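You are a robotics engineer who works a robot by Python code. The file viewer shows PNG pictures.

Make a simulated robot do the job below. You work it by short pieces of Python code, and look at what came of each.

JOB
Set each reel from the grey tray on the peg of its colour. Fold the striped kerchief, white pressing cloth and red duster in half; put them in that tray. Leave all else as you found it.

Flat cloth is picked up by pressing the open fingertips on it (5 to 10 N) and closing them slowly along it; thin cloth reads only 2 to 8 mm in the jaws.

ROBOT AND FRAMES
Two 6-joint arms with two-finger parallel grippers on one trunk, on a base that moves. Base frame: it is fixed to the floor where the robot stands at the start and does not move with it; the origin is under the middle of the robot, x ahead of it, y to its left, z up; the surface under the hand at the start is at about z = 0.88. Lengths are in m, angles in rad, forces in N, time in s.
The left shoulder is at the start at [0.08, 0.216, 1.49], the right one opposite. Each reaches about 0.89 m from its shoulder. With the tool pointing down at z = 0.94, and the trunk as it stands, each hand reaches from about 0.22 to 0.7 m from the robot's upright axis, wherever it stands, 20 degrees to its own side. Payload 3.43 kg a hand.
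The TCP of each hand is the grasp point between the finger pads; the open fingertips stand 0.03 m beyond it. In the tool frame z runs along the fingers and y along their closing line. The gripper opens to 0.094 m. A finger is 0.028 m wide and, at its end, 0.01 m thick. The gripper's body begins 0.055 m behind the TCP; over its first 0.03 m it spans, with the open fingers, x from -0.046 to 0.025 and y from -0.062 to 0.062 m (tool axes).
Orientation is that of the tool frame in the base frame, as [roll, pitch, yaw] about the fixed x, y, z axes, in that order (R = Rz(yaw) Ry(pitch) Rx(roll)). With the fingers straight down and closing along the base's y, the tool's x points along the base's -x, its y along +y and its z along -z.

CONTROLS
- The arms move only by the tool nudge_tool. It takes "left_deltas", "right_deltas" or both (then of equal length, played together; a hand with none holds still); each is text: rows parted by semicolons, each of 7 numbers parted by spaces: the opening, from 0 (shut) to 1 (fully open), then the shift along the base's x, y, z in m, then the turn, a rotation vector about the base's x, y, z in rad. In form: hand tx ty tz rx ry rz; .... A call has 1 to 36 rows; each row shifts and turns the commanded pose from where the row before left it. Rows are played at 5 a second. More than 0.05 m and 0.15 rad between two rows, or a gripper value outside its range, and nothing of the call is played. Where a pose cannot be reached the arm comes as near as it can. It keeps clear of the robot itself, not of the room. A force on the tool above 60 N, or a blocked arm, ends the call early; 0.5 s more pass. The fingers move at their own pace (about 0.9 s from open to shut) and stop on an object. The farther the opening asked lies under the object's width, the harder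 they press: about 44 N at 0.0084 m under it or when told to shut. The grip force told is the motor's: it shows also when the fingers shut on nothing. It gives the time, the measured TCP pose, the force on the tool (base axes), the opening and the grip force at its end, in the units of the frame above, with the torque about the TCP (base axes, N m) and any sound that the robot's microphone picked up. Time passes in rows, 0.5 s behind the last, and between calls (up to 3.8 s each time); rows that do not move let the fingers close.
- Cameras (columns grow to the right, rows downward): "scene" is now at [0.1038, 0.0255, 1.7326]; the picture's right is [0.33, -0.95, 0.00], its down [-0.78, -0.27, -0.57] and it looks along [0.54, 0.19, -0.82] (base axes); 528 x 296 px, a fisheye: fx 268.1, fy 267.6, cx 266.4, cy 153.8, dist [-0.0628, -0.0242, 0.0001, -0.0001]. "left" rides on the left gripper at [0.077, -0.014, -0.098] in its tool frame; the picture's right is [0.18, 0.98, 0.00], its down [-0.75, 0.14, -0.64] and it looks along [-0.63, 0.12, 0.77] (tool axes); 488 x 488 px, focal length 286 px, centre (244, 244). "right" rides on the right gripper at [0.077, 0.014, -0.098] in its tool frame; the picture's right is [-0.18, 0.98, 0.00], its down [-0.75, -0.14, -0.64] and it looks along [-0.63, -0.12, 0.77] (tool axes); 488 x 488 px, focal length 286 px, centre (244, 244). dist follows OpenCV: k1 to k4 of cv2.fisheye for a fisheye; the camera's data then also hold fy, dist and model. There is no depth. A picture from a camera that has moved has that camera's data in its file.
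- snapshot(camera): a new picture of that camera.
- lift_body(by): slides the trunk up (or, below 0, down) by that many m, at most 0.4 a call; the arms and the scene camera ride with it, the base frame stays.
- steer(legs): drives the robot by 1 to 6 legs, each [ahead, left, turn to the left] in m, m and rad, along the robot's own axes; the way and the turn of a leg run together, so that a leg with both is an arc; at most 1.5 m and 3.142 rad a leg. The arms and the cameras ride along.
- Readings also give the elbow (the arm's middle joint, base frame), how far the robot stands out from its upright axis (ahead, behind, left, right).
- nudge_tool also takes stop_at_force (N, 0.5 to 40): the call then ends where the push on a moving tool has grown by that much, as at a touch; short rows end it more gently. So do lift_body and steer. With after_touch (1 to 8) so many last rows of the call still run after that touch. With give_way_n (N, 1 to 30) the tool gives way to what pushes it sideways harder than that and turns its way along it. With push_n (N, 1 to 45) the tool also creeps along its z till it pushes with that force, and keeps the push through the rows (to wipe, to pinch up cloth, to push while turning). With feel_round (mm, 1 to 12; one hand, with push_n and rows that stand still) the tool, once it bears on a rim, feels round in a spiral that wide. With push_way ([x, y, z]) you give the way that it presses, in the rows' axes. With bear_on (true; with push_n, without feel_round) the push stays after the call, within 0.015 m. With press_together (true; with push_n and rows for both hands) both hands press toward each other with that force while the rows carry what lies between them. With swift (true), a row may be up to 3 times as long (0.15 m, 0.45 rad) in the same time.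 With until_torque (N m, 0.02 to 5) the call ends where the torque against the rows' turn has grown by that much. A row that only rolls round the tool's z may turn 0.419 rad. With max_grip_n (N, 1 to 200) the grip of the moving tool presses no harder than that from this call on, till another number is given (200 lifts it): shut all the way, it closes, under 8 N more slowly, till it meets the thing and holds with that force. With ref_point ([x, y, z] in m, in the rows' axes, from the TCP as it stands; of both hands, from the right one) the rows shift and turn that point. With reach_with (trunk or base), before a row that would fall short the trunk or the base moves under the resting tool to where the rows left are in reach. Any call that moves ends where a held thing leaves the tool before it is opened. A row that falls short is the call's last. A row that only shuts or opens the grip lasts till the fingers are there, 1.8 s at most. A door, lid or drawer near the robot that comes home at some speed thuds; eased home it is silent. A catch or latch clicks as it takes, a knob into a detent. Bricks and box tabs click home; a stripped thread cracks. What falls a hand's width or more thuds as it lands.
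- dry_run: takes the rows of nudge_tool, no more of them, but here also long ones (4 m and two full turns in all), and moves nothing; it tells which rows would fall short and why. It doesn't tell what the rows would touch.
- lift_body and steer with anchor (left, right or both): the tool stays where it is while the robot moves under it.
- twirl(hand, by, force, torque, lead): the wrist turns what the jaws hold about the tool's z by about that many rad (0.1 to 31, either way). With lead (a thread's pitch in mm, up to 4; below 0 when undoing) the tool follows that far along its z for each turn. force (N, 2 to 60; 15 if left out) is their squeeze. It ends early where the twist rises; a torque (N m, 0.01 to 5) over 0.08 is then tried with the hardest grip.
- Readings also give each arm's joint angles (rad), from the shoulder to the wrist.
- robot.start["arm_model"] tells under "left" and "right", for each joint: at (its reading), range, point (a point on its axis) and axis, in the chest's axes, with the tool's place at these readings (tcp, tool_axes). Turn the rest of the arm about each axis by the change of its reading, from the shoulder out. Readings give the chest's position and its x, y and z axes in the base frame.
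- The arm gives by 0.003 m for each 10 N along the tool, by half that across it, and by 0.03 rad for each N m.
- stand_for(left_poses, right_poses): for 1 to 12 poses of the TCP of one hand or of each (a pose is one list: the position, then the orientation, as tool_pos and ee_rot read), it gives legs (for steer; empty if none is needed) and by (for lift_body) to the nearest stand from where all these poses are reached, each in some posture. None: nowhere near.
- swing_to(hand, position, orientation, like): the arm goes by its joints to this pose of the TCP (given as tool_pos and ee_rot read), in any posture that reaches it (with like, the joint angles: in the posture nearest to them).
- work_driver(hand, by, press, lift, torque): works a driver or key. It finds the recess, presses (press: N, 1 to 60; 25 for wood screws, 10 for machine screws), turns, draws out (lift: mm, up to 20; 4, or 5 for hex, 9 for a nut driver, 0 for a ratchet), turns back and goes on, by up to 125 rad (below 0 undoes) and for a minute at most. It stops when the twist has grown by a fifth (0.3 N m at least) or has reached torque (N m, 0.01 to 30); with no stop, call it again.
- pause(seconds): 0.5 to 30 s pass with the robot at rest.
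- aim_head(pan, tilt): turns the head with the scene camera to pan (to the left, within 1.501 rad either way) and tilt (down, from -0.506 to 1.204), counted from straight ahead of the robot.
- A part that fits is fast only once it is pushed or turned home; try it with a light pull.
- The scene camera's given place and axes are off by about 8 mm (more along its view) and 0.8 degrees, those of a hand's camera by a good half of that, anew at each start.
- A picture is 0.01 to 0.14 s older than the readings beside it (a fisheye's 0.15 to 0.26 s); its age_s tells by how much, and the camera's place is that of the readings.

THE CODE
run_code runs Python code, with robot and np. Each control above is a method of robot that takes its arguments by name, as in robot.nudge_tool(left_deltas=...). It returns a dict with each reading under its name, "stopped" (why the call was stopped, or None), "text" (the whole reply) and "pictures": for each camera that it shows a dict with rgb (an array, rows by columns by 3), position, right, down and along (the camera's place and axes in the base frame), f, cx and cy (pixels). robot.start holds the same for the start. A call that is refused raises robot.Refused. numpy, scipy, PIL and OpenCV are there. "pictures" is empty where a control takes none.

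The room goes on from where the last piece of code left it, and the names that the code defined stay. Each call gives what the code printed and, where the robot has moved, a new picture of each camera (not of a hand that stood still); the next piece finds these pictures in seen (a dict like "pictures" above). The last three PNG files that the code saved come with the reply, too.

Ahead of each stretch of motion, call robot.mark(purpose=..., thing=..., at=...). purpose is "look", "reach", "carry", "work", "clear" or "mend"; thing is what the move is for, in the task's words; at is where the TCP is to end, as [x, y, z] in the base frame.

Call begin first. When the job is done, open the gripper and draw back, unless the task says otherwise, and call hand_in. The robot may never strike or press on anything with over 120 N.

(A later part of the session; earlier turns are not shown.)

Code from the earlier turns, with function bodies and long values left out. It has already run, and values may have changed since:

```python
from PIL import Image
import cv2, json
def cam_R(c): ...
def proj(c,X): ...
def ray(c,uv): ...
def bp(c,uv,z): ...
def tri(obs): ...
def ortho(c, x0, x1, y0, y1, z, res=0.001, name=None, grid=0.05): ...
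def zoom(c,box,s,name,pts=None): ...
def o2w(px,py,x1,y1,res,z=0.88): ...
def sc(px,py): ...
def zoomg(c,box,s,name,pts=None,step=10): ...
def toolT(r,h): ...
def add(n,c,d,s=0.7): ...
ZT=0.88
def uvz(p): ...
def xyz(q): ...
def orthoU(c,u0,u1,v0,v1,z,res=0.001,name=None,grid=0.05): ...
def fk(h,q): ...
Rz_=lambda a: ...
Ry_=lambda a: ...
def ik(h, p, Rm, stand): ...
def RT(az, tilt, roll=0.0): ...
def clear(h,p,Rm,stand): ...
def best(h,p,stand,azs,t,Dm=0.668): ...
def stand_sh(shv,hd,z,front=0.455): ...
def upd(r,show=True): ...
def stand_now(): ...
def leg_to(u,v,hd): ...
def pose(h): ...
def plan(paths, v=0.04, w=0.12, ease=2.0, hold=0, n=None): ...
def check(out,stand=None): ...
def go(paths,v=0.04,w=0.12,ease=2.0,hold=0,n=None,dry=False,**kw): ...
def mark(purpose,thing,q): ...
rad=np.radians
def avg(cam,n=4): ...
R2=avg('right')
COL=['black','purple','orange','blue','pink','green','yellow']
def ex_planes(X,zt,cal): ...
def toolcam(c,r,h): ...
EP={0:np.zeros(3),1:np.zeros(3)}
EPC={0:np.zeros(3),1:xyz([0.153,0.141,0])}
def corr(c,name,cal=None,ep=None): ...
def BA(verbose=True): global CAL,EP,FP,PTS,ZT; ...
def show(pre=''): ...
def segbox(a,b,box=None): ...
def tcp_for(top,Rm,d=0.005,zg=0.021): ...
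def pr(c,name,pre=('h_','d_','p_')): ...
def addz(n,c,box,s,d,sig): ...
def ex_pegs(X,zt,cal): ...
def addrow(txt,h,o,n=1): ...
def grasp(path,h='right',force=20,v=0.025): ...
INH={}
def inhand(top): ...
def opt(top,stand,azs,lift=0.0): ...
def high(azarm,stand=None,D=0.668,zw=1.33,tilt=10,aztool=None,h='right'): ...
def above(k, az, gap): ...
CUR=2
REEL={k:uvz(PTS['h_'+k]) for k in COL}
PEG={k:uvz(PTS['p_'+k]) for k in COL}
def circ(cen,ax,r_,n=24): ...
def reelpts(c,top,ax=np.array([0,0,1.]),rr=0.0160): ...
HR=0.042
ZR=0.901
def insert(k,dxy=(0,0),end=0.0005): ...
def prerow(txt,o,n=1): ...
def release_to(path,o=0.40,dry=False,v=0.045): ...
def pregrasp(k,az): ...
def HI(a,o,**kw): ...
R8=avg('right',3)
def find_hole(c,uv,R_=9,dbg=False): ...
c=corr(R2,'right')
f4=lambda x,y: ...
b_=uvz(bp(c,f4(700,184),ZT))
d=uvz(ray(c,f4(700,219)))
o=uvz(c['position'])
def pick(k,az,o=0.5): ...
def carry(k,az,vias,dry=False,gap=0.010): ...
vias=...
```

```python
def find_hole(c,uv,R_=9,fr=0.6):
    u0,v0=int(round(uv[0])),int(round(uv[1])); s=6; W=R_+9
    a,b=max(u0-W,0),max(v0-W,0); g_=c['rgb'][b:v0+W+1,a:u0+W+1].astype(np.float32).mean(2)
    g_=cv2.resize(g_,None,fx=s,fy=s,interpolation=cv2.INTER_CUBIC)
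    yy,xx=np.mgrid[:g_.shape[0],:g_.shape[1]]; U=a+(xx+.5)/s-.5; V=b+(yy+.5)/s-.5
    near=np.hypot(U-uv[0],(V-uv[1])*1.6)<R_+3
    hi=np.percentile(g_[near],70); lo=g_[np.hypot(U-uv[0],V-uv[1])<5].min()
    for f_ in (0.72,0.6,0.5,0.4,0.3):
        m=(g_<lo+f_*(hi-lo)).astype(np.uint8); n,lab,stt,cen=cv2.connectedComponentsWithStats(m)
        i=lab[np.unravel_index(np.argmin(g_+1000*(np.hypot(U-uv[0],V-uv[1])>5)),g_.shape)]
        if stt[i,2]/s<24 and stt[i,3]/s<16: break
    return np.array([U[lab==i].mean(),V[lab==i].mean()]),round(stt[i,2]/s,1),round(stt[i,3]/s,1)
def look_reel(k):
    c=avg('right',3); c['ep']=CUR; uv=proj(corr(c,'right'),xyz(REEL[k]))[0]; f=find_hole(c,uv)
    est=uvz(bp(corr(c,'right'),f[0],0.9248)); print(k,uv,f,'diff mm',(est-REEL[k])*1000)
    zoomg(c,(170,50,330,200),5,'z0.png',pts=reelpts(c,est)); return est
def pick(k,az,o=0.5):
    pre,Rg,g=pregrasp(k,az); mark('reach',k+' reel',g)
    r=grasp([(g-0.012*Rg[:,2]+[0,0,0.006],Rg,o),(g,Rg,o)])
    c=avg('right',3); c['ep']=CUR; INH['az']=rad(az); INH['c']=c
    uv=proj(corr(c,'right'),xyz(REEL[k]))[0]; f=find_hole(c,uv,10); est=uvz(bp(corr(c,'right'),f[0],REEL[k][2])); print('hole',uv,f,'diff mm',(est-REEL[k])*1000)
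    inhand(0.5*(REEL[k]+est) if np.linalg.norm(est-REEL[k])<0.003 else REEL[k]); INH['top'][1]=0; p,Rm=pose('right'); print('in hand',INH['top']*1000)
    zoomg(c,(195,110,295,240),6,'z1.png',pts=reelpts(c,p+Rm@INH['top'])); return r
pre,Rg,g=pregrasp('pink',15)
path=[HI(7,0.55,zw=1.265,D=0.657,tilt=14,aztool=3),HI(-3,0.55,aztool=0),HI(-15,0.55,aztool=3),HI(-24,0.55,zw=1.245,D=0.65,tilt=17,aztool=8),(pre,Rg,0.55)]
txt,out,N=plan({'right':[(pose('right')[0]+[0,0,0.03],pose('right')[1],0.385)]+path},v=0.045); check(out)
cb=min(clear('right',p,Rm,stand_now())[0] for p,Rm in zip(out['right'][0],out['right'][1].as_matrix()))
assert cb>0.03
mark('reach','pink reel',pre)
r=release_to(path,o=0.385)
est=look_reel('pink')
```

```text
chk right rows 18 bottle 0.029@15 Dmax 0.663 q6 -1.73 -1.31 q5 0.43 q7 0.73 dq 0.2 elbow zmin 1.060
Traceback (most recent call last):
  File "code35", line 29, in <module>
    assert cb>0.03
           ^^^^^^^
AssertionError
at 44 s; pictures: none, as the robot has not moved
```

```python
def pregrasp(k,az):
    Rm=RT(rad(az),rad(35)); g=tcp_for(REEL[k],Rm); return g-0.015*Rm[:,2]+[0,0,0.033],Rm,g
def cl(path,first=None):
    p,Rm=pose('right'); txt,out,N=plan({'right':[(p+[0,0,0.03],Rm,0.385)]+path},v=0.045)
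    C=[clear('right',p,Rm,stand_now()) for p,Rm in zip(out['right'][0],out['right'][1].as_matrix())]
    print([int(c[0]*1000) for c in C],'Dmax %.3f'%max(c[1] for c in C)); return min(c[0] for c in C)
pre,Rg,g=pregrasp('pink',22)
path=[HI(7,0.55,zw=1.265,D=0.657,tilt=14,aztool=3),HI(-3,0.55,aztool=0),HI(-15,0.55,aztool=5),HI(-26,0.55,zw=1.23,D=0.66,tilt=20,aztool=14),(pre,Rg,0.55)]
print(path[-2][0],pre)
assert cl(path)>0.038
mark('reach','pink reel',pre)
r=release_to(path,o=0.385)
est=look_reel('pink')
```

```text
[ 0.983 -0.146  1.037] [ 0.938 -0.139  0.982]
[82, 81, 77, 63, 54, 62, 65, 59, 56, 54, 48, 46, 52, 52, 61, 59, 43, 40, 47, 50] Dmax 0.664
  chk right rows 19 bottle 0.041@17 Dmax 0.664 q6 -1.74 -1.31 q5 0.48 q7 0.86 dq 0.2 elbow zmin 1.060
t=48.5 stop=None base(u,v,hd)=[0.153 0.273 0.507] z=1.320
  left uvz=[0.4301, 0.8041, 1.0797] F=[-1.1 -0.8 -0.3] open=0.0941 grip=0.1 q=[ 0.274  0.173  0.     2.442  0.021 -1.831 -0.016]
  right uvz=[0.938, -0.1392, 0.9827] F=[-0.   0.8  0. ] open=0.0518 grip=0.1 q=[ 1.052  0.759  0.     1.143  0.476 -1.515 -0.859]
  >> right joints allow a turn about the tool's z of: [3.84, -2.094]
pink [240.151 146.913] (array([239.966, 146.622]), 16.7, 9.8) diff mm [-0.29  -0.169  0.026]
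at 49 s; pictures: scene, right, z0.png
```

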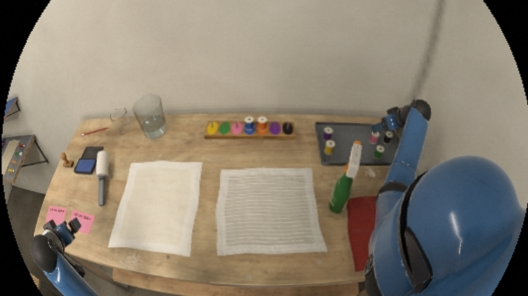

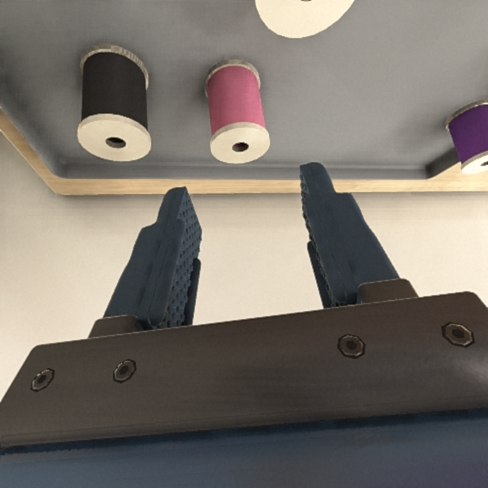

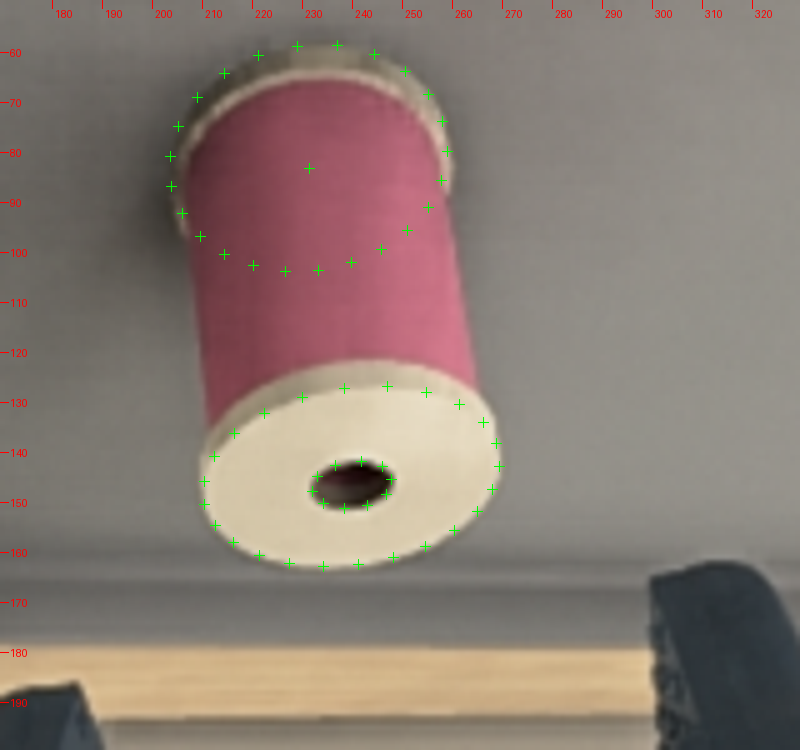

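```python
REEL['pink']=0.5*(est+REEL['pink'])
r=pick('pink',22,0.47)
assert 0.028<r['right_opening']<0.033
vias=[HI(-26,0,zw=1.23,D=0.66,tilt=20,aztool=14),HI(-15,0,aztool=5),HI(-3,0,aztool=0),HI(12,0,zw=1.26,D=0.657,tilt=16,aztool=3)]
pb,Rb_=above('pink',0,0.01)
assert cl(vias+[(pb+[0,-0.008,0.03],Rb_,0),(pb,Rb_,0)])>0.038
r=carry('pink',0,vias)
```

```text
chk right rows 4 bottle 0.048@4 Dmax 0.631 q6 -1.51 -1.38 q5 0.48 q7 0.92 dq 0.06 elbow zmin 1.079
t=51.1 stop=None base(u,v,hd)=[0.153 0.273 0.507] z=1.320
  left uvz=[0.4298, 0.804, 1.0799] F=[-1.2 -0.8 -0.3] open=0.0941 grip=0.1 q=[ 0.274  0.173  0.     2.442  0.021 -1.831 -0.016]
  right uvz=[0.9461, -0.136, 0.9363] F=[-0.2  0.8 -0.8] open=0.0291 grip=17.6 q=[ 1.042  0.75   0.     1.009  0.487 -1.379 -0.92 ]
  >> right joints allow a turn about the tool's z of: [3.84, -2.094]
hole [249.358 222.38 ] (array([248.538, 222.119]), 19.3, 6.3) diff mm [-0.405 -0.5    0.   ]
in hand [-3.097  0.    16.269]
[48, 48, 44, 36, 47, 63, 56, 51, 47, 48, 54, 55, 56, 63, 74, 87, 88, 100, 113, 118, 118] Dmax 0.663
Traceback (most recent call last):
  File "code37", line 7, in <module>
    assert cl(vias+[(pb+[0,-0.008,0.03],Rb_,0),(pb,Rb_,0)])>0.038
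           ^^^^^^^^^^^^^^^^^^^^^^^^^^^^^^^^^^^^^^^^^^^^^^^^^^^^^^
AssertionError
at 51 s; pictures: scene, right, z1.png
```

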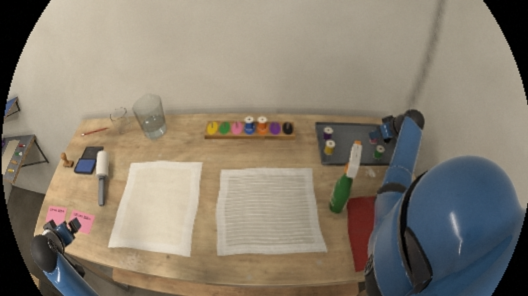

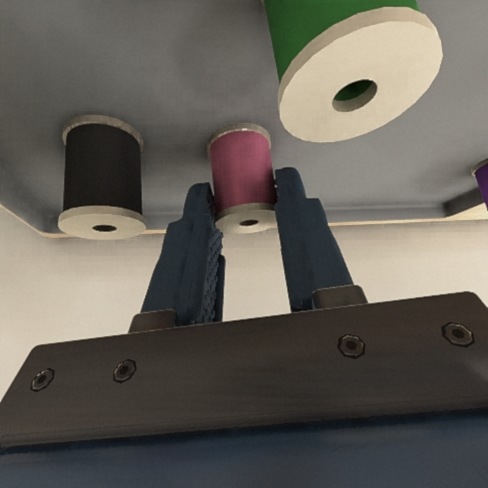

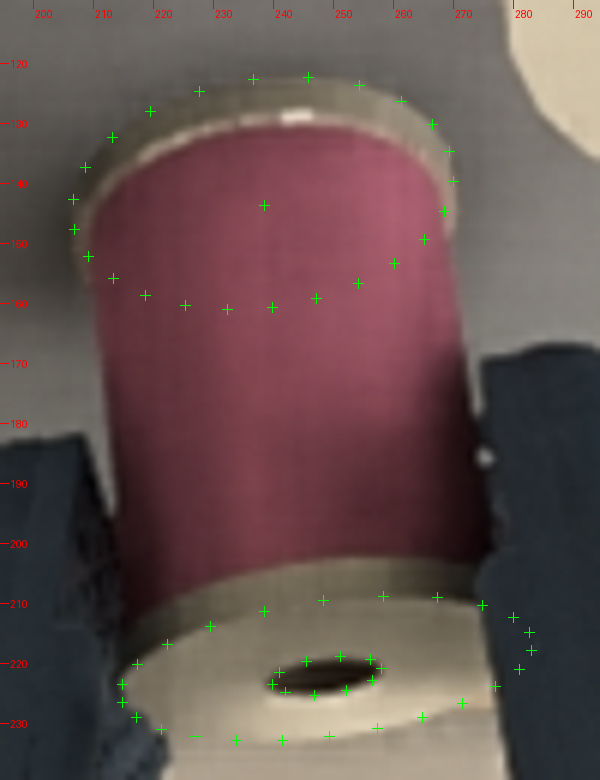

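```python
def carry(k,az,vias,gap=0.010,lift=(0.015,-0.003,0.045),thr=0.033):
    pb,Rb_=above(k,az,gap); p,Rm=pose('right')
    path=[(p+lift,Rm,0)]+vias+[(pb+[0,-0.008,0.03],Rb_,0),(pb,Rb_,0)]
    txt,out,N=plan({'right':path},v=0.045); C=[clear('right',p,Rm,stand_now()) for p,Rm in zip(out['right'][0],out['right'][1].as_matrix())]
    print([int(c[0]*1000) for c in C]); assert min(c[0] for c in C)>thr and max(c[1] for c in C)<0.676
    mark('carry',k+' reel',pb); r=go({'right':path},v=0.045,hold=1)
    c=avg('right',3); c['ep']=CUR; INH['c2']=c; p,Rm=pose('right'); cc=corr(c,'right')
    pts=list(reelpts(c,p+Rm@INH['top']))+[proj(cc,xyz(np.r_[PEG[j][:2],z]))[0] for j in COL for z in (ZR,PEG[j][2])]
    zoomg(c,(120,30,370,245),5,'z2.png',pts=pts); return r
r=carry('pink',0,vias)
```

```text
[48, 46, 43, 39, 43, 57, 61, 52, 52, 47, 50, 56, 55, 57, 64, 76, 87, 89, 101, 114, 118, 118]
  chk right rows 21 bottle 0.040@3 Dmax 0.663 q6 -1.74 -1.33 q5 0.49 q7 0.92 dq 0.15 elbow zmin 1.080
t=55.7 stop=None base(u,v,hd)=[0.153 0.273 0.507] z=1.320
  left uvz=[0.4299, 0.8041, 1.0798] F=[-2.5  0.8 -0.9] open=0.0941 grip=0.0 q=[ 0.274  0.173  0.     2.442  0.021 -1.831 -0.016]
  right uvz=[0.9848, 0.3925, 0.9942] F=[-0.6  0.6  1.1] open=0.0291 grip=16.8 q=[ 0.044  0.815  0.     1.072 -0.264 -1.326  0.454]
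  >> right joints allow a turn about the tool's z of: [2.443, -3.316]
at 56 s; pictures: scene, right, z2.png
```

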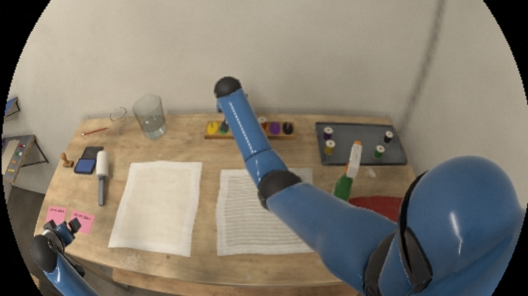

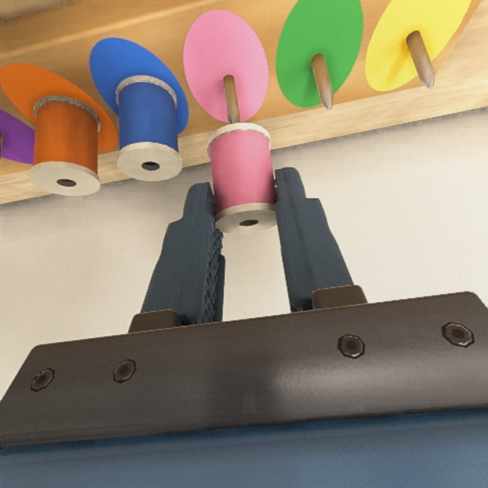

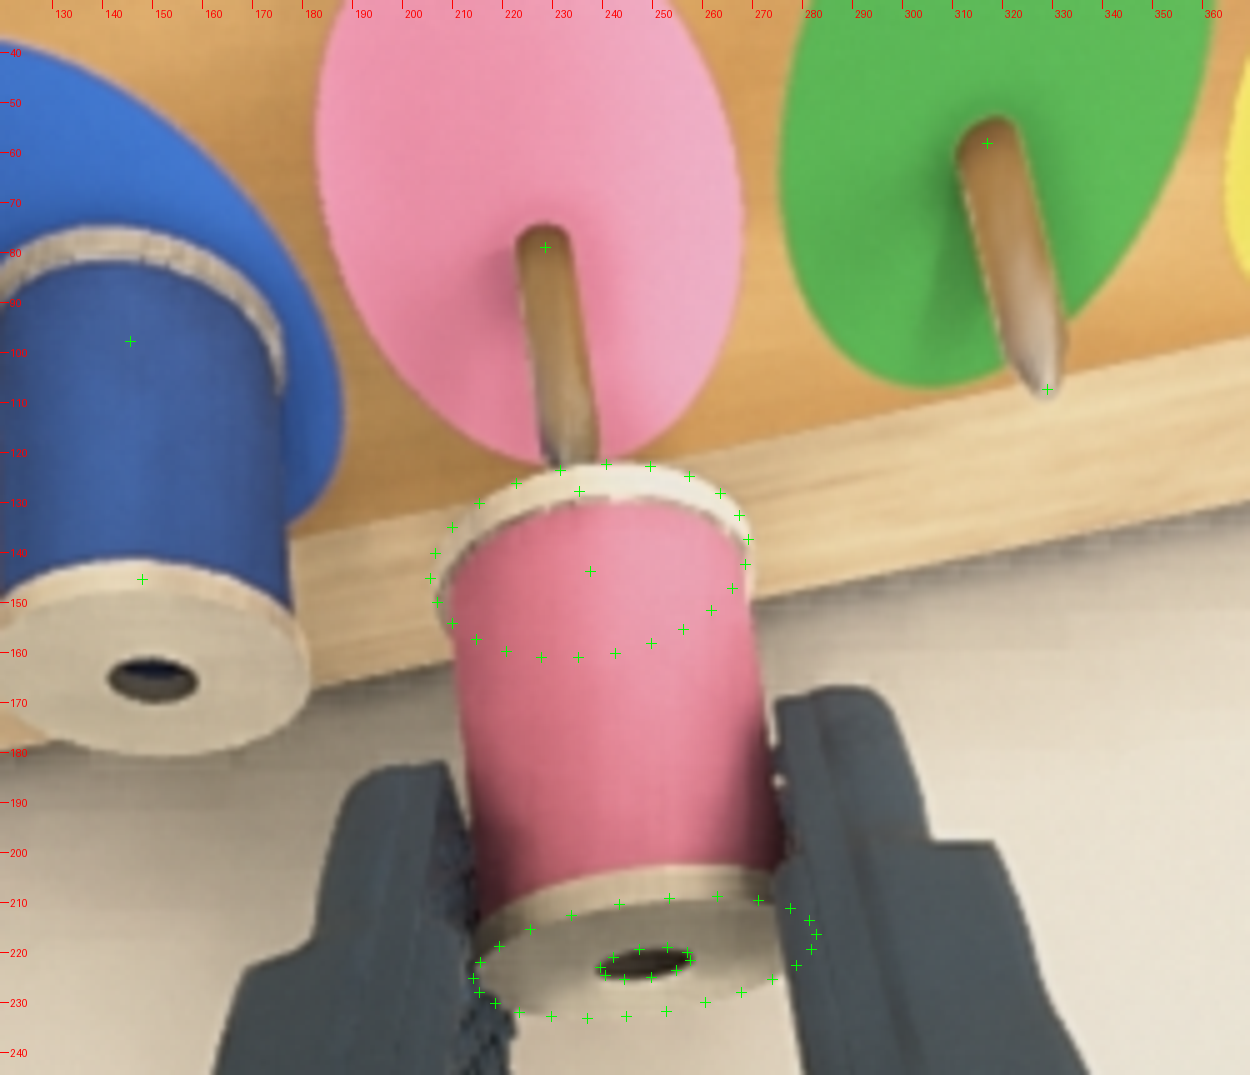

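```python
def seated(r):
    p,Rm=pose('right'); return r['stopped'] is None and (p+Rm@INH['top'])[2]-HR-ZR<0.002 and np.linalg.norm(r['right_force'])<5
r=insert('pink',(0,-0.0007))
cs=avg('right',1); Image.fromarray(cs['rgb']).save('z1.png')
assert seated(r)
pre,Rg,g=pregrasp('green',22)
path=[HI(12,0.55,zw=1.26,D=0.657,tilt=16,aztool=3),HI(-3,0.55,aztool=0),HI(-15,0.55,aztool=5),HI(-28,0.55,zw=1.24,D=0.652,tilt=18,aztool=14),(pre,Rg,0.55)]
assert cl(path)>0.033
mark('reach','green reel',pre)
r=release_to(path,o=0.385)
est=look_reel('green')
```

```text
chk right rows 8 bottle 0.117@8 Dmax 0.633 q6 -1.33 -1.23 q5 0.27 q7 0.48 dq 0.02 elbow zmin 1.091
t=58.0 stop=None base(u,v,hd)=[0.153 0.273 0.507] z=1.320
  left uvz=[0.4298, 0.8041, 1.0798] F=[-2.5  0.9 -0.9] open=0.0941 grip=0.1 q=[ 0.274  0.173  0.     2.442  0.021 -1.831 -0.016]
  right uvz=[0.9845, 0.3916, 0.9557] F=[-0.9  0.8  0.8] open=0.0291 grip=17.2 q=[ 0.045  0.791  0.     0.995 -0.271 -1.229  0.48 ]
  >> right joints allow a turn about the tool's z of: [2.443, -3.491]
reel bottom over rack 0.0012 xy err [-0.084 -0.985]
[116, 116, 116, 108, 95, 88, 83, 70, 61, 55, 56, 53, 49, 50, 52, 59, 67, 59, 48, 61, 79, 82] Dmax 0.664
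  chk right rows 20 bottle 0.048@17 Dmax 0.664 q6 -1.73 -1.23 q5 0.51 q7 0.85 dq 0.24 elbow zmin 1.033
t=62.9 stop=None base(u,v,hd)=[0.153 0.273 0.507] z=1.320
  left uvz=[0.4299, 0.8041, 1.0798] F=[-3.5  0.4  1.4] open=0.0941 grip=0.0 q=[ 0.274  0.173  0.     2.442  0.021 -1.831 -0.016]
  right uvz=[0.8596, -0.1347, 0.9826] F=[2.2 0.5 1.5] open=0.0522 grip=0.0 q=[ 1.122  0.555  0.     1.513  0.503 -1.684 -0.85 ]
  >> right joints allow a turn about the tool's z of: [3.84, -2.094]
green [239.708 146.627] (array([238.932, 146.617]), 16.8, 9.7) diff mm [ 0.009 -0.428  0.008]
at 63 s; pictures: scene, right, z1.png, z0.png
```

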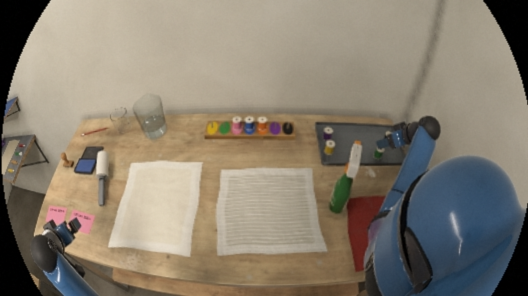

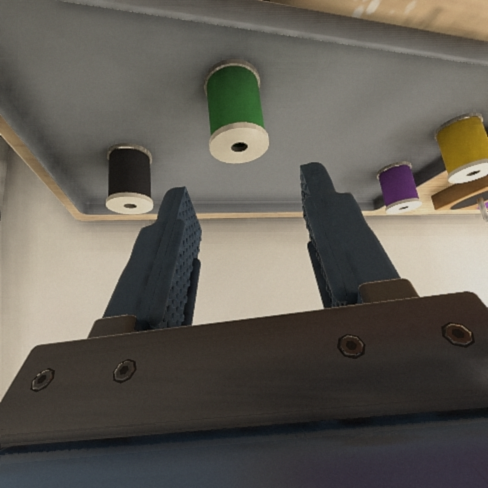

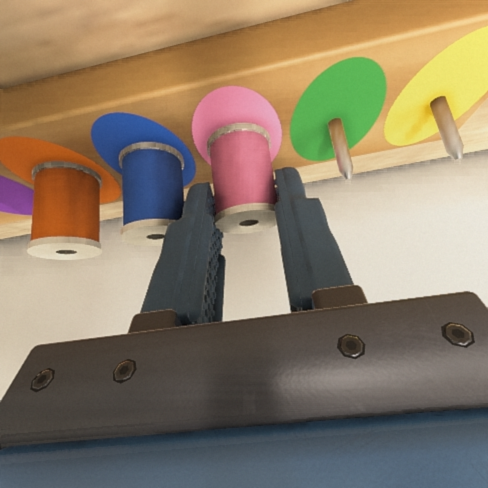

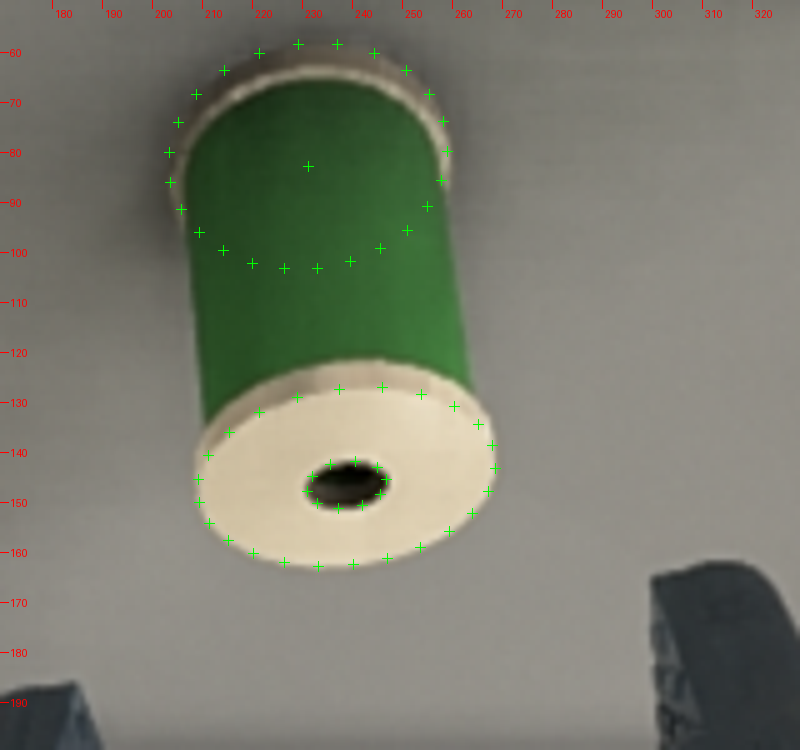

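```python
REEL['green']=0.5*(est+REEL['green'])
r=pick('green',22,0.5)
assert 0.028<r['right_opening']<0.033
vias=[HI(-28,0,zw=1.24,D=0.652,tilt=18,aztool=14),HI(-15,0,aztool=5),HI(-3,0,aztool=2),HI(14,0,zw=1.255,D=0.66,tilt=17,aztool=5)]
r=carry('green',4,vias,lift=(0.01,-0.003,0.05))
```

```text
chk right rows 4 bottle 0.077@4 Dmax 0.568 q6 -1.68 -1.57 q5 0.5 q7 0.9 dq 0.05 elbow zmin 1.027
t=65.8 stop=None base(u,v,hd)=[0.153 0.273 0.507] z=1.320
  left uvz=[0.4298, 0.804, 1.0799] F=[-3.6  0.3  1.4] open=0.0941 grip=0.1 q=[ 0.274  0.173  0.     2.442  0.021 -1.831 -0.016]
  right uvz=[0.8683, -0.1333, 0.9366] F=[-0.1 -0.2  0.5] open=0.0307 grip=21.0 q=[ 1.115  0.539  0.     1.389  0.508 -1.569 -0.901]
  >> right joints allow a turn about the tool's z of: [3.84, -2.094]
hole [250.526 221.503] (array([248.825, 221.784]), 19.2, 6.5) diff mm [ 0.283 -0.754  0.   ]
in hand [-3.108  0.    16.621]
[78, 79, 78, 65, 46, 52, 67, 62, 53, 51, 49, 51, 56, 55, 57, 65, 77, 92, 101, 110, 123, 133, 136, 137]
  chk right rows 23 bottle 0.047@4 Dmax 0.663 q6 -1.73 -1.27 q5 0.51 q7 0.9 dq 0.25 elbow zmin 1.028
t=70.8 stop=None base(u,v,hd)=[0.153 0.273 0.507] z=1.320
  left uvz=[0.4298, 0.8041, 1.0798] F=[-1.5  0.9 -0.8] open=0.0941 grip=0.0 q=[ 0.274  0.173  0.     2.442  0.021 -1.831 -0.016]
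  right uvz=[0.984, 0.4397, 0.9954] F=[0.1 0.3 1.3] open=0.0307 grip=21.0 q=[-0.01   0.89   0.     0.932 -0.255 -1.269  0.456]
  >> right joints allow a turn about the tool's z of: [2.443, -3.316]
at 71 s; pictures: scene, right, z1.png, z2.png
```

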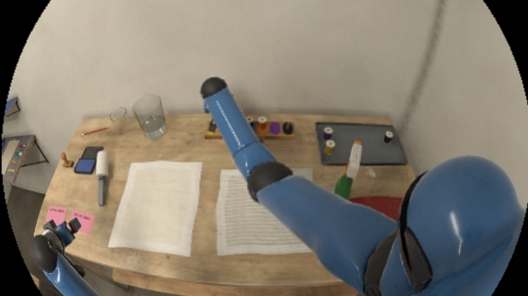

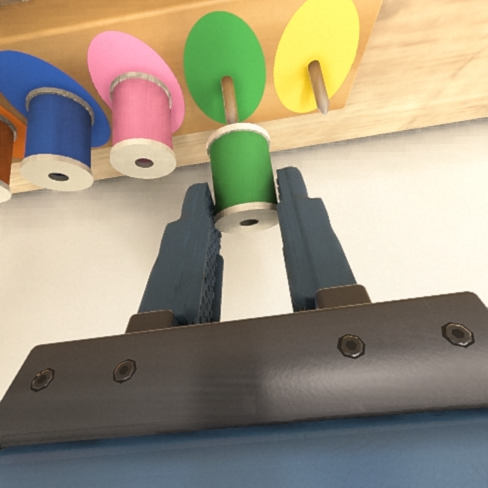

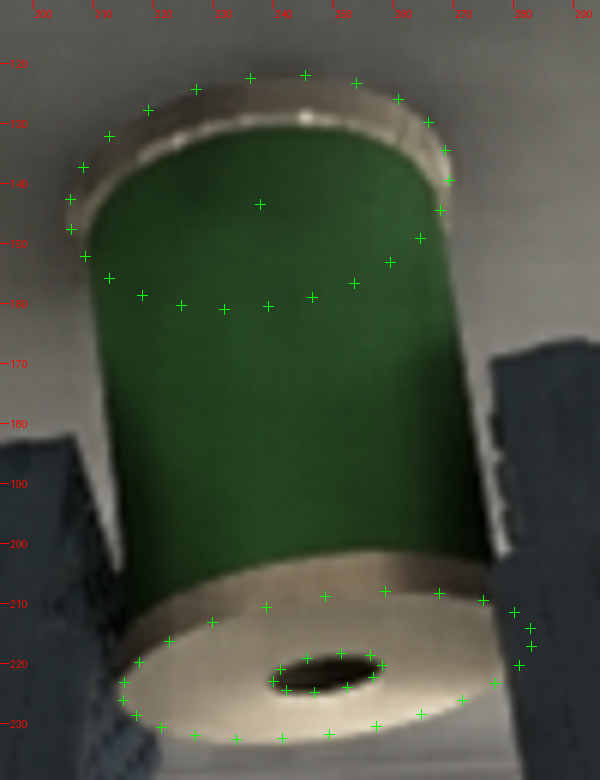

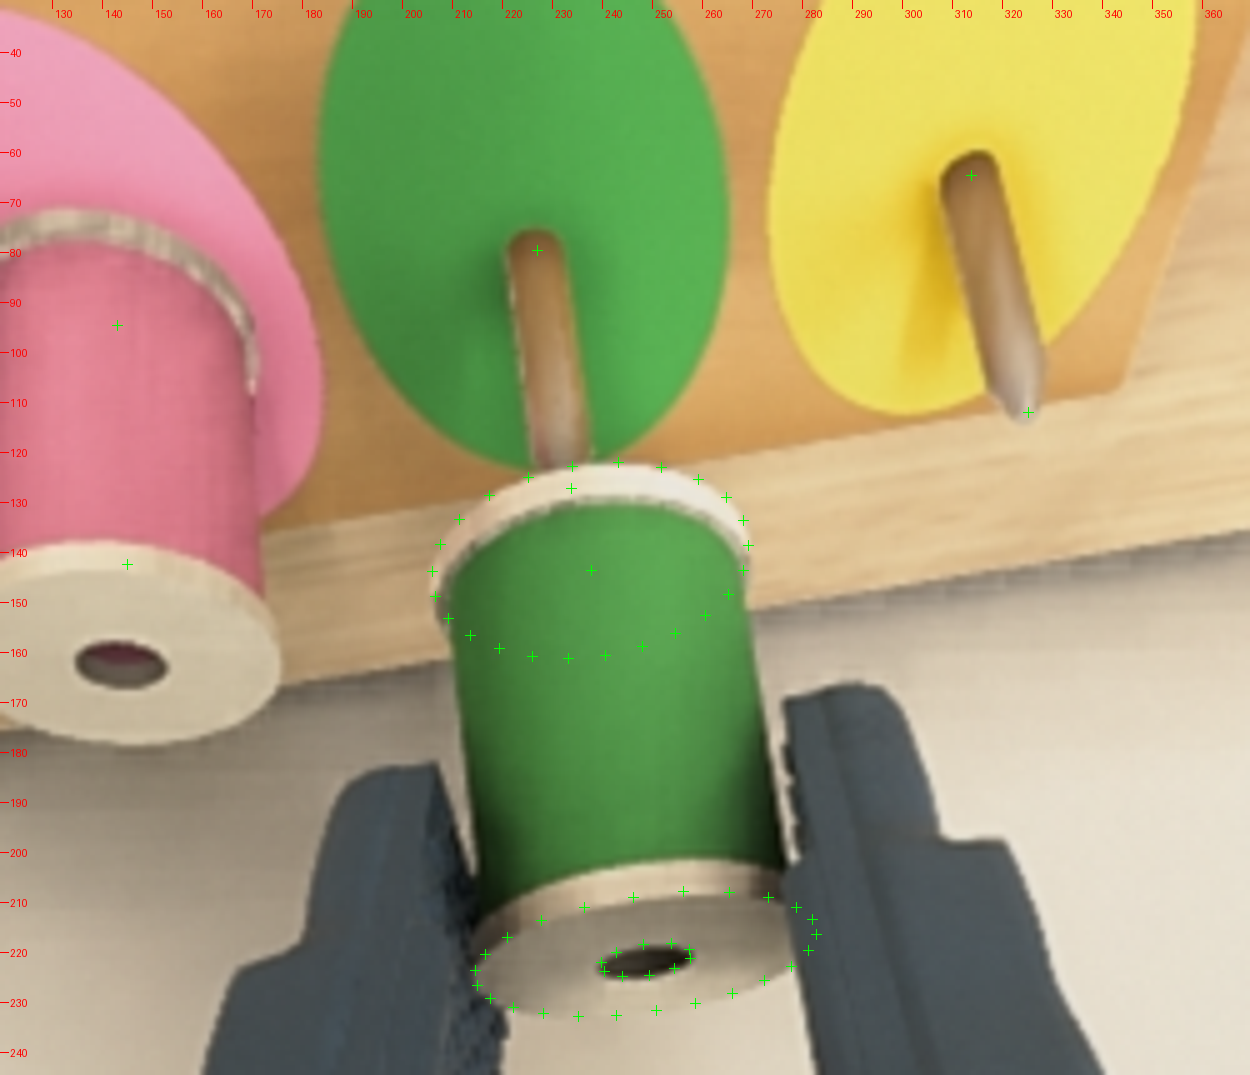

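```python
r=insert('green',(0,-0.0004))
cs=avg('right',1); Image.fromarray(cs['rgb']).save('z1.png')
assert seated(r)
pre,Rg,g=pregrasp('black',5)
path=[HI(14,0.55,zw=1.255,D=0.66,tilt=17,aztool=5),HI(-3,0.55,aztool=0),HI(-15,0.55,aztool=0),HI(-27,0.55,zw=1.24,D=0.66,tilt=19,aztool=2),(pre,Rg,0.55)]
assert cl(path)>0.033
mark('reach','black reel',pre)
r=release_to(path,o=0.39)
est=look_reel('black')
for sv in (0.44,0.48,0.52):
    stand=(0.153,sv,0.5,1.32); print(stand)
    for k in ('purple','yellow'): print('  ',k,opt(REEL[k],stand,range(-80,-20,10)))
    for k in ('black','purple','yellow'): print('   peg',k,opt(PEG[k]+[0,0,0.011],stand,range(-20,21,10)))
```

```text
chk right rows 8 bottle 0.136@8 Dmax 0.651 q6 -1.27 -1.16 q5 0.26 q7 0.49 dq 0.02 elbow zmin 1.116
t=73.1 stop=None base(u,v,hd)=[0.153 0.273 0.507] z=1.320
  left uvz=[0.4298, 0.8041, 1.0798] F=[-1.5  0.9 -0.8] open=0.0941 grip=0.1 q=[ 0.274  0.173  0.     2.442  0.021 -1.831 -0.016]
  right uvz=[0.9844, 0.4375, 0.9555] F=[-0.   1.3  0.3] open=0.0307 grip=21.0 q=[-0.007  0.873  0.     0.841 -0.264 -1.162  0.482]
  >> right joints allow a turn about the tool's z of: [2.443, -3.491]
reel bottom over rack 0.0006 xy err [ 0.135 -1.275]
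[135, 136, 136, 131, 119, 107, 99, 85, 72, 62, 56, 56, 54, 49, 47, 52, 54, 64, 67, 55, 51, 57, 61] Dmax 0.663
  chk right rows 22 bottle 0.048@14 Dmax 0.663 q6 -1.74 -1.16 q5 0.37 q7 0.65 dq 0.14 elbow zmin 1.085
t=78.6 stop=None base(u,v,hd)=[0.153 0.273 0.507] z=1.320
  left uvz=[0.4299, 0.8042, 1.0798] F=[-0.5 -0.4 -0.8] open=0.0941 grip=0.0 q=[ 0.274  0.173  0.     2.442  0.021 -1.831 -0.016]
  right uvz=[0.9354, -0.195, 0.9826] F=[ 0.3 -1.6 -0.2] open=0.0518 grip=0.2 q=[ 1.094  0.764  0.     1.129  0.37  -1.401 -0.644]
  >> right joints allow a turn about the tool's z of: [3.665, -2.269]
black [240.628 146.598] (array([240.991, 147.1  ]), 16.7, 9.8) diff mm [0.489 0.157 0.013]
(0.153, 0.44, 0.5, 1.32)
   purple [(-80, 97, 662), (-70, 91, 642), (-60, 83, 625), (-50, 72, 611), (-40, 60, 600), (-30, 45, 594)]
   yellow [(-80, 80, 599), (-70, 71, 580), (-60, 65, 563), (-50, 60, 549), (-40, 49, 539), (-30, 28, 533)]
   peg black [(-20, 130, 584), (-10, 116, 580), (0, 101, 581), (10, 86, 587), (20, 73, 596)]
   peg purple [(-20, 159, 582), (-10, 146, 577), (0, 131, 576), (10, 117, 580), (20, 103, 588)]
   peg yellow [(-20, 259, 631), (-10, 250, 617), (0, 241, 608), (10, 232, 603), (20, 222, 602)]
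(0.153, 0.48, 0.5, 1.32)
   purple [(-80, 118, 669), (-70, 107, 651), (-60, 97, 634), (-50, 85, 621), (-40, 70, 611), (-30, 51, 606)]
   yellow [(-80, 80, 607), (-70, 71, 588), (-60, 65, 573), (-50, 60, 560), (-40, 50, 551), (-30, 28, 547)]
   peg black [(-20, 144, 588), (-10, 129, 586), (0, 114, 588), (10, 99, 595), (20, 86, 606)]
   peg purple [(-20, 174, 583), (-10, 160, 579), (0, 145, 580), (10, 130, 585), (20, 117, 595)]
   peg yellow [(-20, 280, 616), (-10, 272, 604), (0, 263, 596), (10, 255, 592), (20, 245, 593)]
(0.153, 0.52, 0.5, 1.32)
   purple [(-70, 121, 661), (-60, 108, 645), (-50, 93, 633), (-40, 75, 625), (-30, 56, 621)]
   yellow [(-80, 80, 617), (-70, 71, 600), (-60, 65, 585), (-50, 60, 574), (-40, 50, 566), (-30, 28, 563)]
   peg black [(-20, 157, 595), (-10, 141, 594), (0, 125, 598), (10, 109, 607), (20, 93, 619)]
   peg purple [(-20, 188, 587), (-10, 173, 585), (0, 158, 587), (10, 143, 594), (20, 129, 604)]
   peg yellow [(-20, 302, 604), (-10, 295, 594), (0, 286, 587), (10, 277, 585), (20, 267, 587)]
at 79 s; pictures: scene, right, z1.png, z0.png
```

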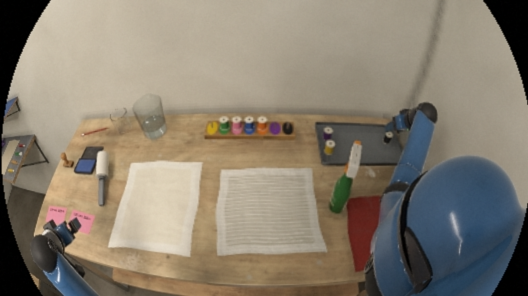

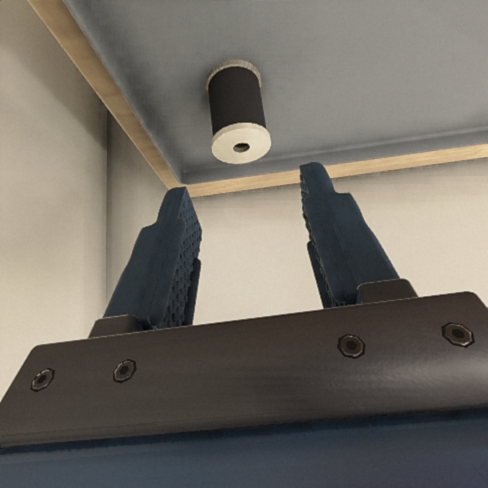

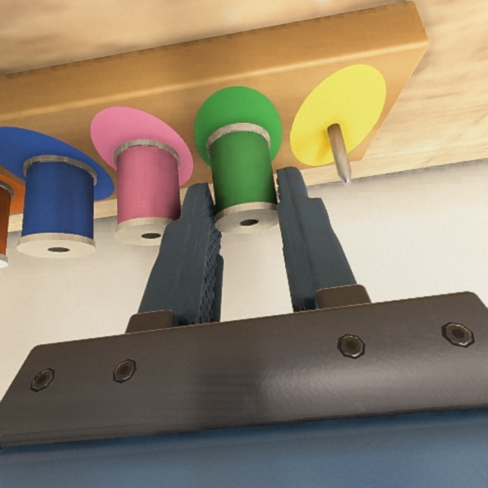

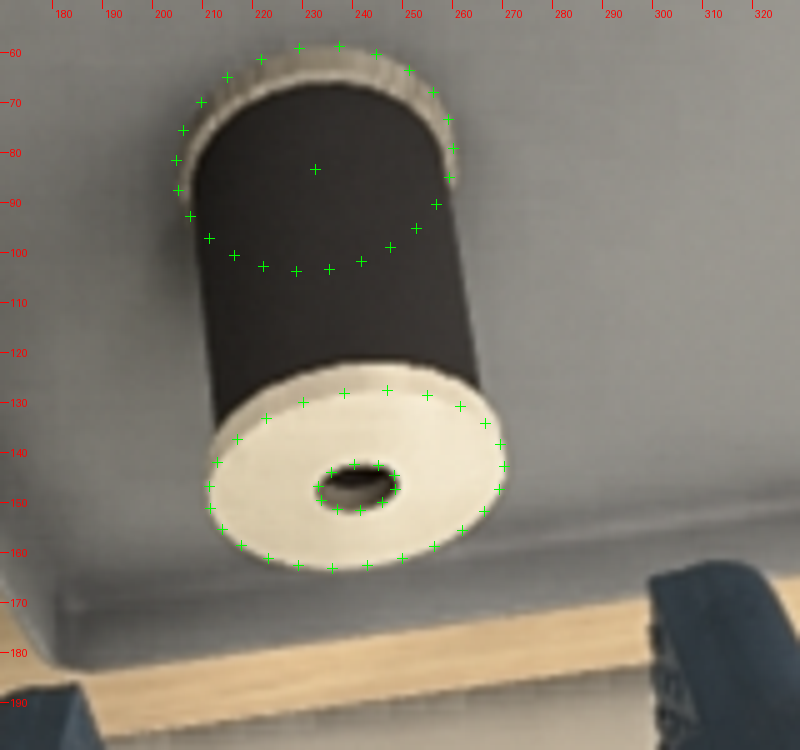

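```python
REEL['black']=0.5*(est+REEL['black'])
r=pick('black',5,0.5)
assert 0.028<r['right_opening']<0.033
p,Rm=pose('right'); path=[(p+[0.012,0,0.045],Rm,0),HI(-26,0,zw=1.245,D=0.66,tilt=18,aztool=0),HI(-17,0,aztool=-5,zw=1.29,D=0.665)]
txt,out,N=plan({'right':path},v=0.045); check(out)
pa,Ra=path[-1][:2]; s=stand_now(); cc_=[int(1000*clear('right',pa+[0,dv,0],Ra,(s[0],s[1]+dv,s[2],s[3]))[0]) for dv in np.linspace(0,0.18,7)]; print(cc_)
assert min(cc_)>40
mark('carry','black reel',above('black',-5,0.01)[0])
r=go({'right':path},v=0.045)
r=upd(robot.steer(legs=[leg_to(0.152,0.45,0.505)]))
b=r['robot x, y, heading']; EP[3]=np.zeros(3); EPC[3]=np.array([b[0],b[1],0]); CUR=3
pb,Rb_=above('black',-5,0.01); path=[(pb+[0,-0.012,0.035],Rb_,0),(pb,Rb_,0)]
def view_peg():
    c=avg('right',3); c['ep']=CUR; INH['c2']=c; p,Rm=pose('right'); cc=corr(c,'right')
    pts=list(reelpts(c,p+Rm@INH['top']))+[proj(cc,xyz(np.r_[PEG[j][:2],z]))[0] for j in COL for z in (ZR,PEG[j][2])]
    zoomg(c,(120,30,370,245),5,'z2.png',pts=pts)
r=go({'right':path},v=0.04,hold=1); view_peg()
```

```text
chk right rows 4 bottle 0.059@4 Dmax 0.636 q6 -1.4 -1.26 q5 0.38 q7 0.69 dq 0.07 elbow zmin 1.082
t=81.3 stop=None base(u,v,hd)=[0.153 0.273 0.507] z=1.320
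  left uvz=[0.4297, 0.804, 1.0799] F=[-0.4 -0.4 -0.8] open=0.0941 grip=0.1 q=[ 0.274  0.173  0.     2.442  0.021 -1.831 -0.016]
  right uvz=[0.9445, -0.1948, 0.9368] F=[-0.7 -0.9  1.4] open=0.0310 grip=22.2 q=[ 1.087  0.775  0.     0.967  0.386 -1.262 -0.705]
  >> right joints allow a turn about the tool's z of: [3.665, -2.269]
hole [249.951 221.147] (array([248.704, 221.729]), 19.2, 6.5) diff mm [ 0.59  -0.611  0.   ]
in hand [-3.321  0.    17.015]
  chk right rows 8 bottle 0.052@3 Dmax 0.665 q6 -1.72 -1.26 q5 0.39 q7 0.7 dq 0.12 elbow zmin 1.087
[62, 58, 59, 66, 78, 94, 113]
  chk right rows 8 bottle 0.052@3 Dmax 0.665 q6 -1.72 -1.26 q5 0.39 q7 0.7 dq 0.12 elbow zmin 1.087
t=83.8 stop=None base(u,v,hd)=[0.153 0.273 0.507] z=1.320
  left uvz=[0.4299, 0.8042, 1.0797] F=[-1.5 -0.3 -0.4] open=0.0941 grip=0.1 q=[ 0.274  0.173  0.     2.442  0.021 -1.831 -0.016]
  right uvz=[0.9981, -0.0732, 1.0877] F=[-0.7 -0.3 -2.1] open=0.0307 grip=21.6 q=[ 0.801  1.211  0.     0.672  0.038 -1.717 -0.197]
  >> right joints allow a turn about the tool's z of: [3.142, -2.793]
t=85.9 stop=None base(u,v,hd)=[0.151 0.45  0.509] z=1.320
  left uvz=[0.4275, 0.9818, 1.0793] F=[-2.1  1.2  0.2] open=0.0941 grip=0.1 q=[ 0.274  0.173  0.     2.442  0.021 -1.831 -0.016]
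  right uvz=[1.0005, 0.1078, 1.0882] F=[-1.8  0.7 -1.2] open=0.0307 grip=21.5 q=[ 0.801  1.213  0.     0.668  0.038 -1.716 -0.197]
  chk right rows 7 bottle 0.091@3 Dmax 0.669 q6 -1.76 -1.43 q5 0.06 q7 0.2 dq 0.24 elbow zmin 1.053
t=88.3 stop=None base(u,v,hd)=[0.151 0.45  0.507] z=1.320
  left uvz=[0.4278, 0.9803, 1.0798] F=[-2.6  1.2 -0.2] open=0.0941 grip=0.0 q=[ 0.274  0.173  0.     2.442  0.021 -1.831 -0.016]
  right uvz=[0.9843, 0.2022, 0.995] F=[-0.2  0.4  0.5] open=0.0307 grip=21.2 q=[ 0.672  0.641  0.     1.401  0.051 -1.429 -0.075]
  >> right joints allow a turn about the tool's z of: [2.967, -2.793]
at 88 s; pictures: scene, right, left, z1.png, z2.png
```

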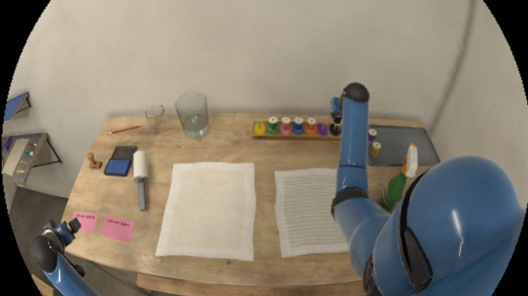

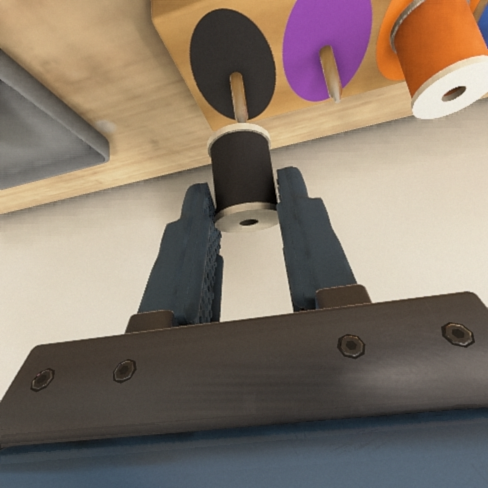

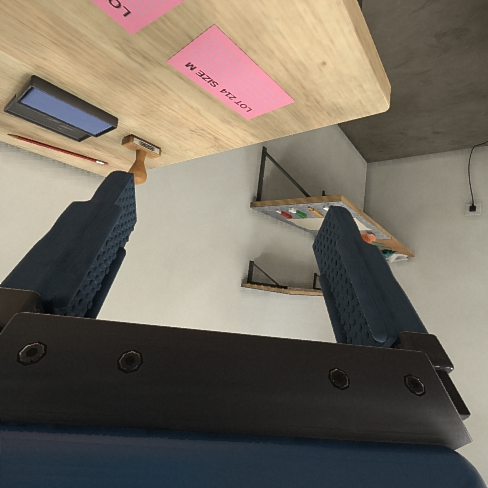

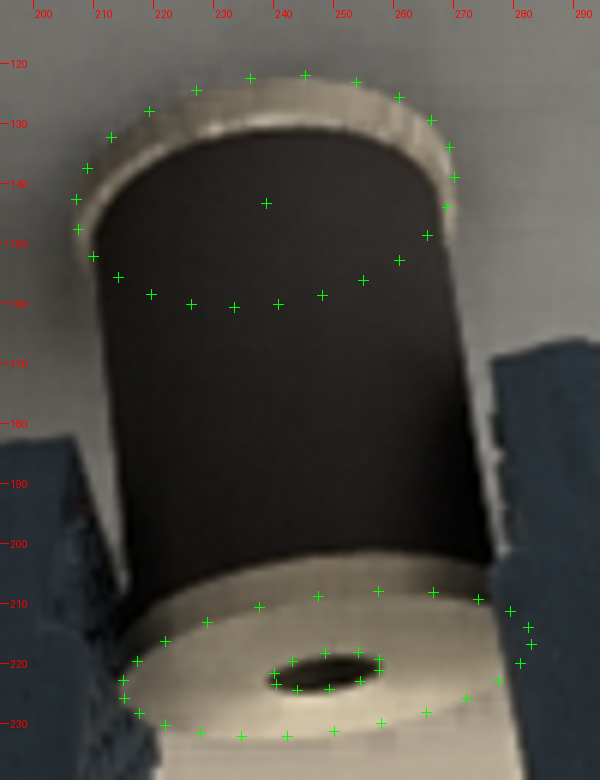

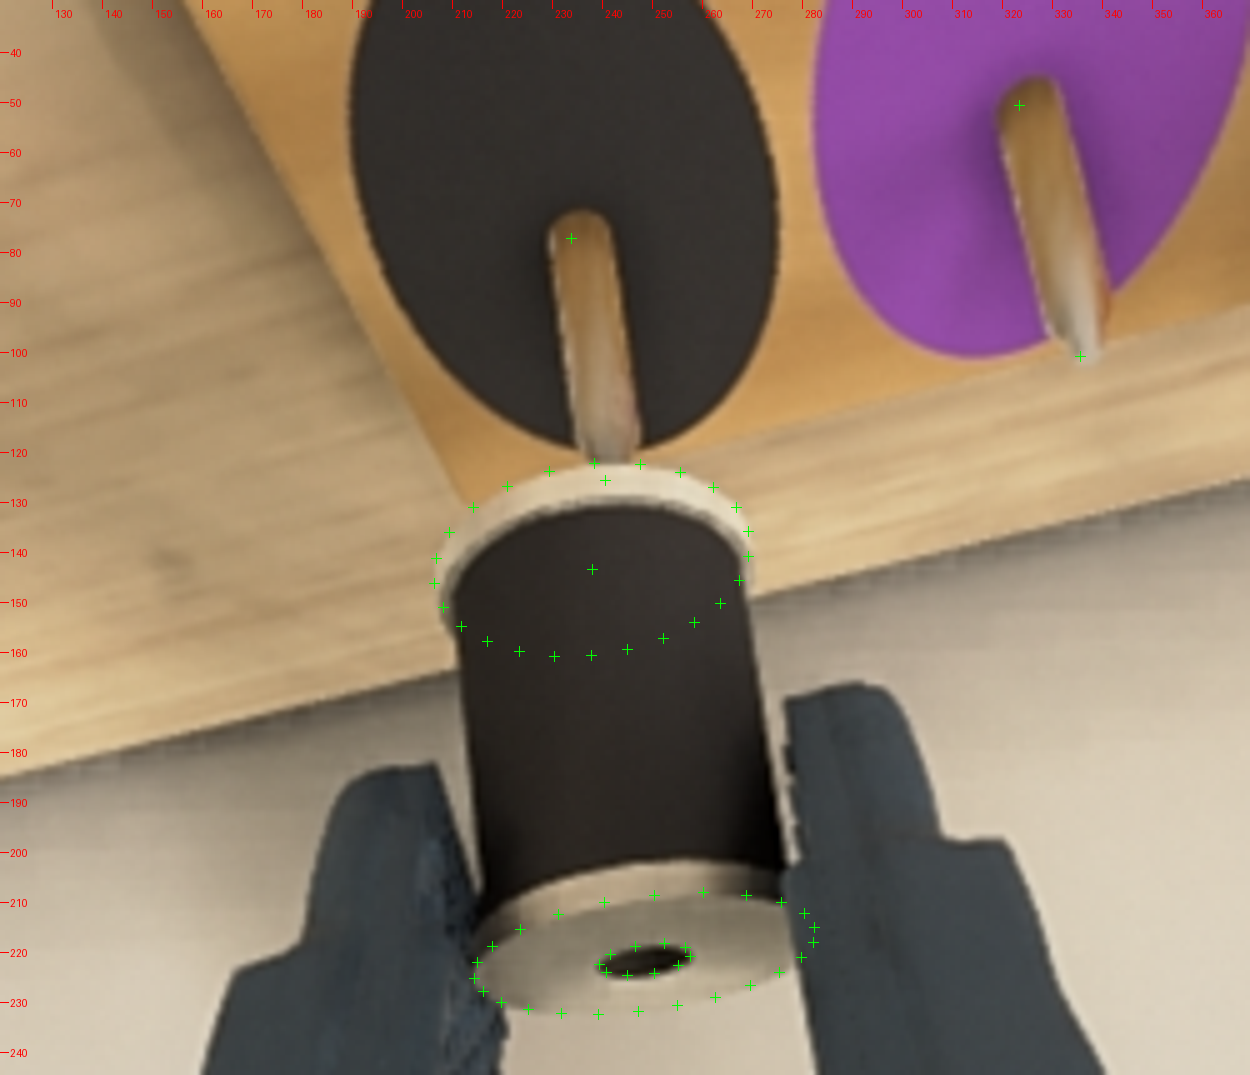

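```python
r=insert('black',(0,0.0008))
cs=avg('right',1); Image.fromarray(cs['rgb']).save('z1.png')
assert seated(r)
pre,Rg,g=pregrasp('yellow',-55); p,Rm=pose('right')
path=[(np.array([0.945,0.15,1.005]),RT(rad(-28),rad(35)),0.55),(pre,Rg,0.55)]
assert cl(path)>0.033
mark('reach','yellow reel',pre)
r=release_to(path,o=0.40,v=0.04)
est=look_reel('yellow')
```

```text
chk right rows 8 bottle 0.110@0 Dmax 0.582 q6 -1.42 -1.32 q5 0.05 q7 0.08 dq 0.02 elbow zmin 1.045
t=90.6 stop=None base(u,v,hd)=[0.151 0.45  0.507] z=1.320
  left uvz=[0.4279, 0.9802, 1.0798] F=[-2.6  1.2 -0.2] open=0.0941 grip=0.0 q=[ 0.274  0.173  0.     2.442  0.021 -1.831 -0.016]
  right uvz=[0.9837, 0.2058, 0.9549] F=[-0.7  0.4  1.3] open=0.0307 grip=21.9 q=[ 0.667  0.6    0.     1.34   0.047 -1.33  -0.073]
  >> right joints allow a turn about the tool's z of: [2.967, -2.793]
reel bottom over rack -0.0001 xy err [-0.233  1.015]
[112, 111, 113, 115, 111, 106, 101, 97, 82, 67, 57, 54] Dmax 0.582
  chk right rows 11 bottle 0.055@11 Dmax 0.582 q6 -1.59 -1.32 q5 0.38 q7 0.6 dq 0.1 elbow zmin 1.027
t=93.8 stop=None base(u,v,hd)=[0.151 0.45  0.507] z=1.320
  left uvz=[0.4278, 0.9802, 1.0799] F=[-2.6  1.2 -0.2] open=0.0941 grip=0.1 q=[ 0.274  0.173  0.     2.442  0.021 -1.831 -0.016]
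  right uvz=[0.8858, 0.0761, 0.9823] F=[-0.6  0.3 -1.9] open=0.0518 grip=0.1 q=[ 0.763  0.52   0.     1.571 -0.382 -1.597  0.604]
  >> right joints allow a turn about the tool's z of: [2.269, -3.491]
yellow [240.874 146.71 ] (array([243.861, 145.641]), 17.2, 10.2) diff mm [1.114 1.384 0.048]
at 94 s; pictures: scene, right, z1.png, z0.png
```

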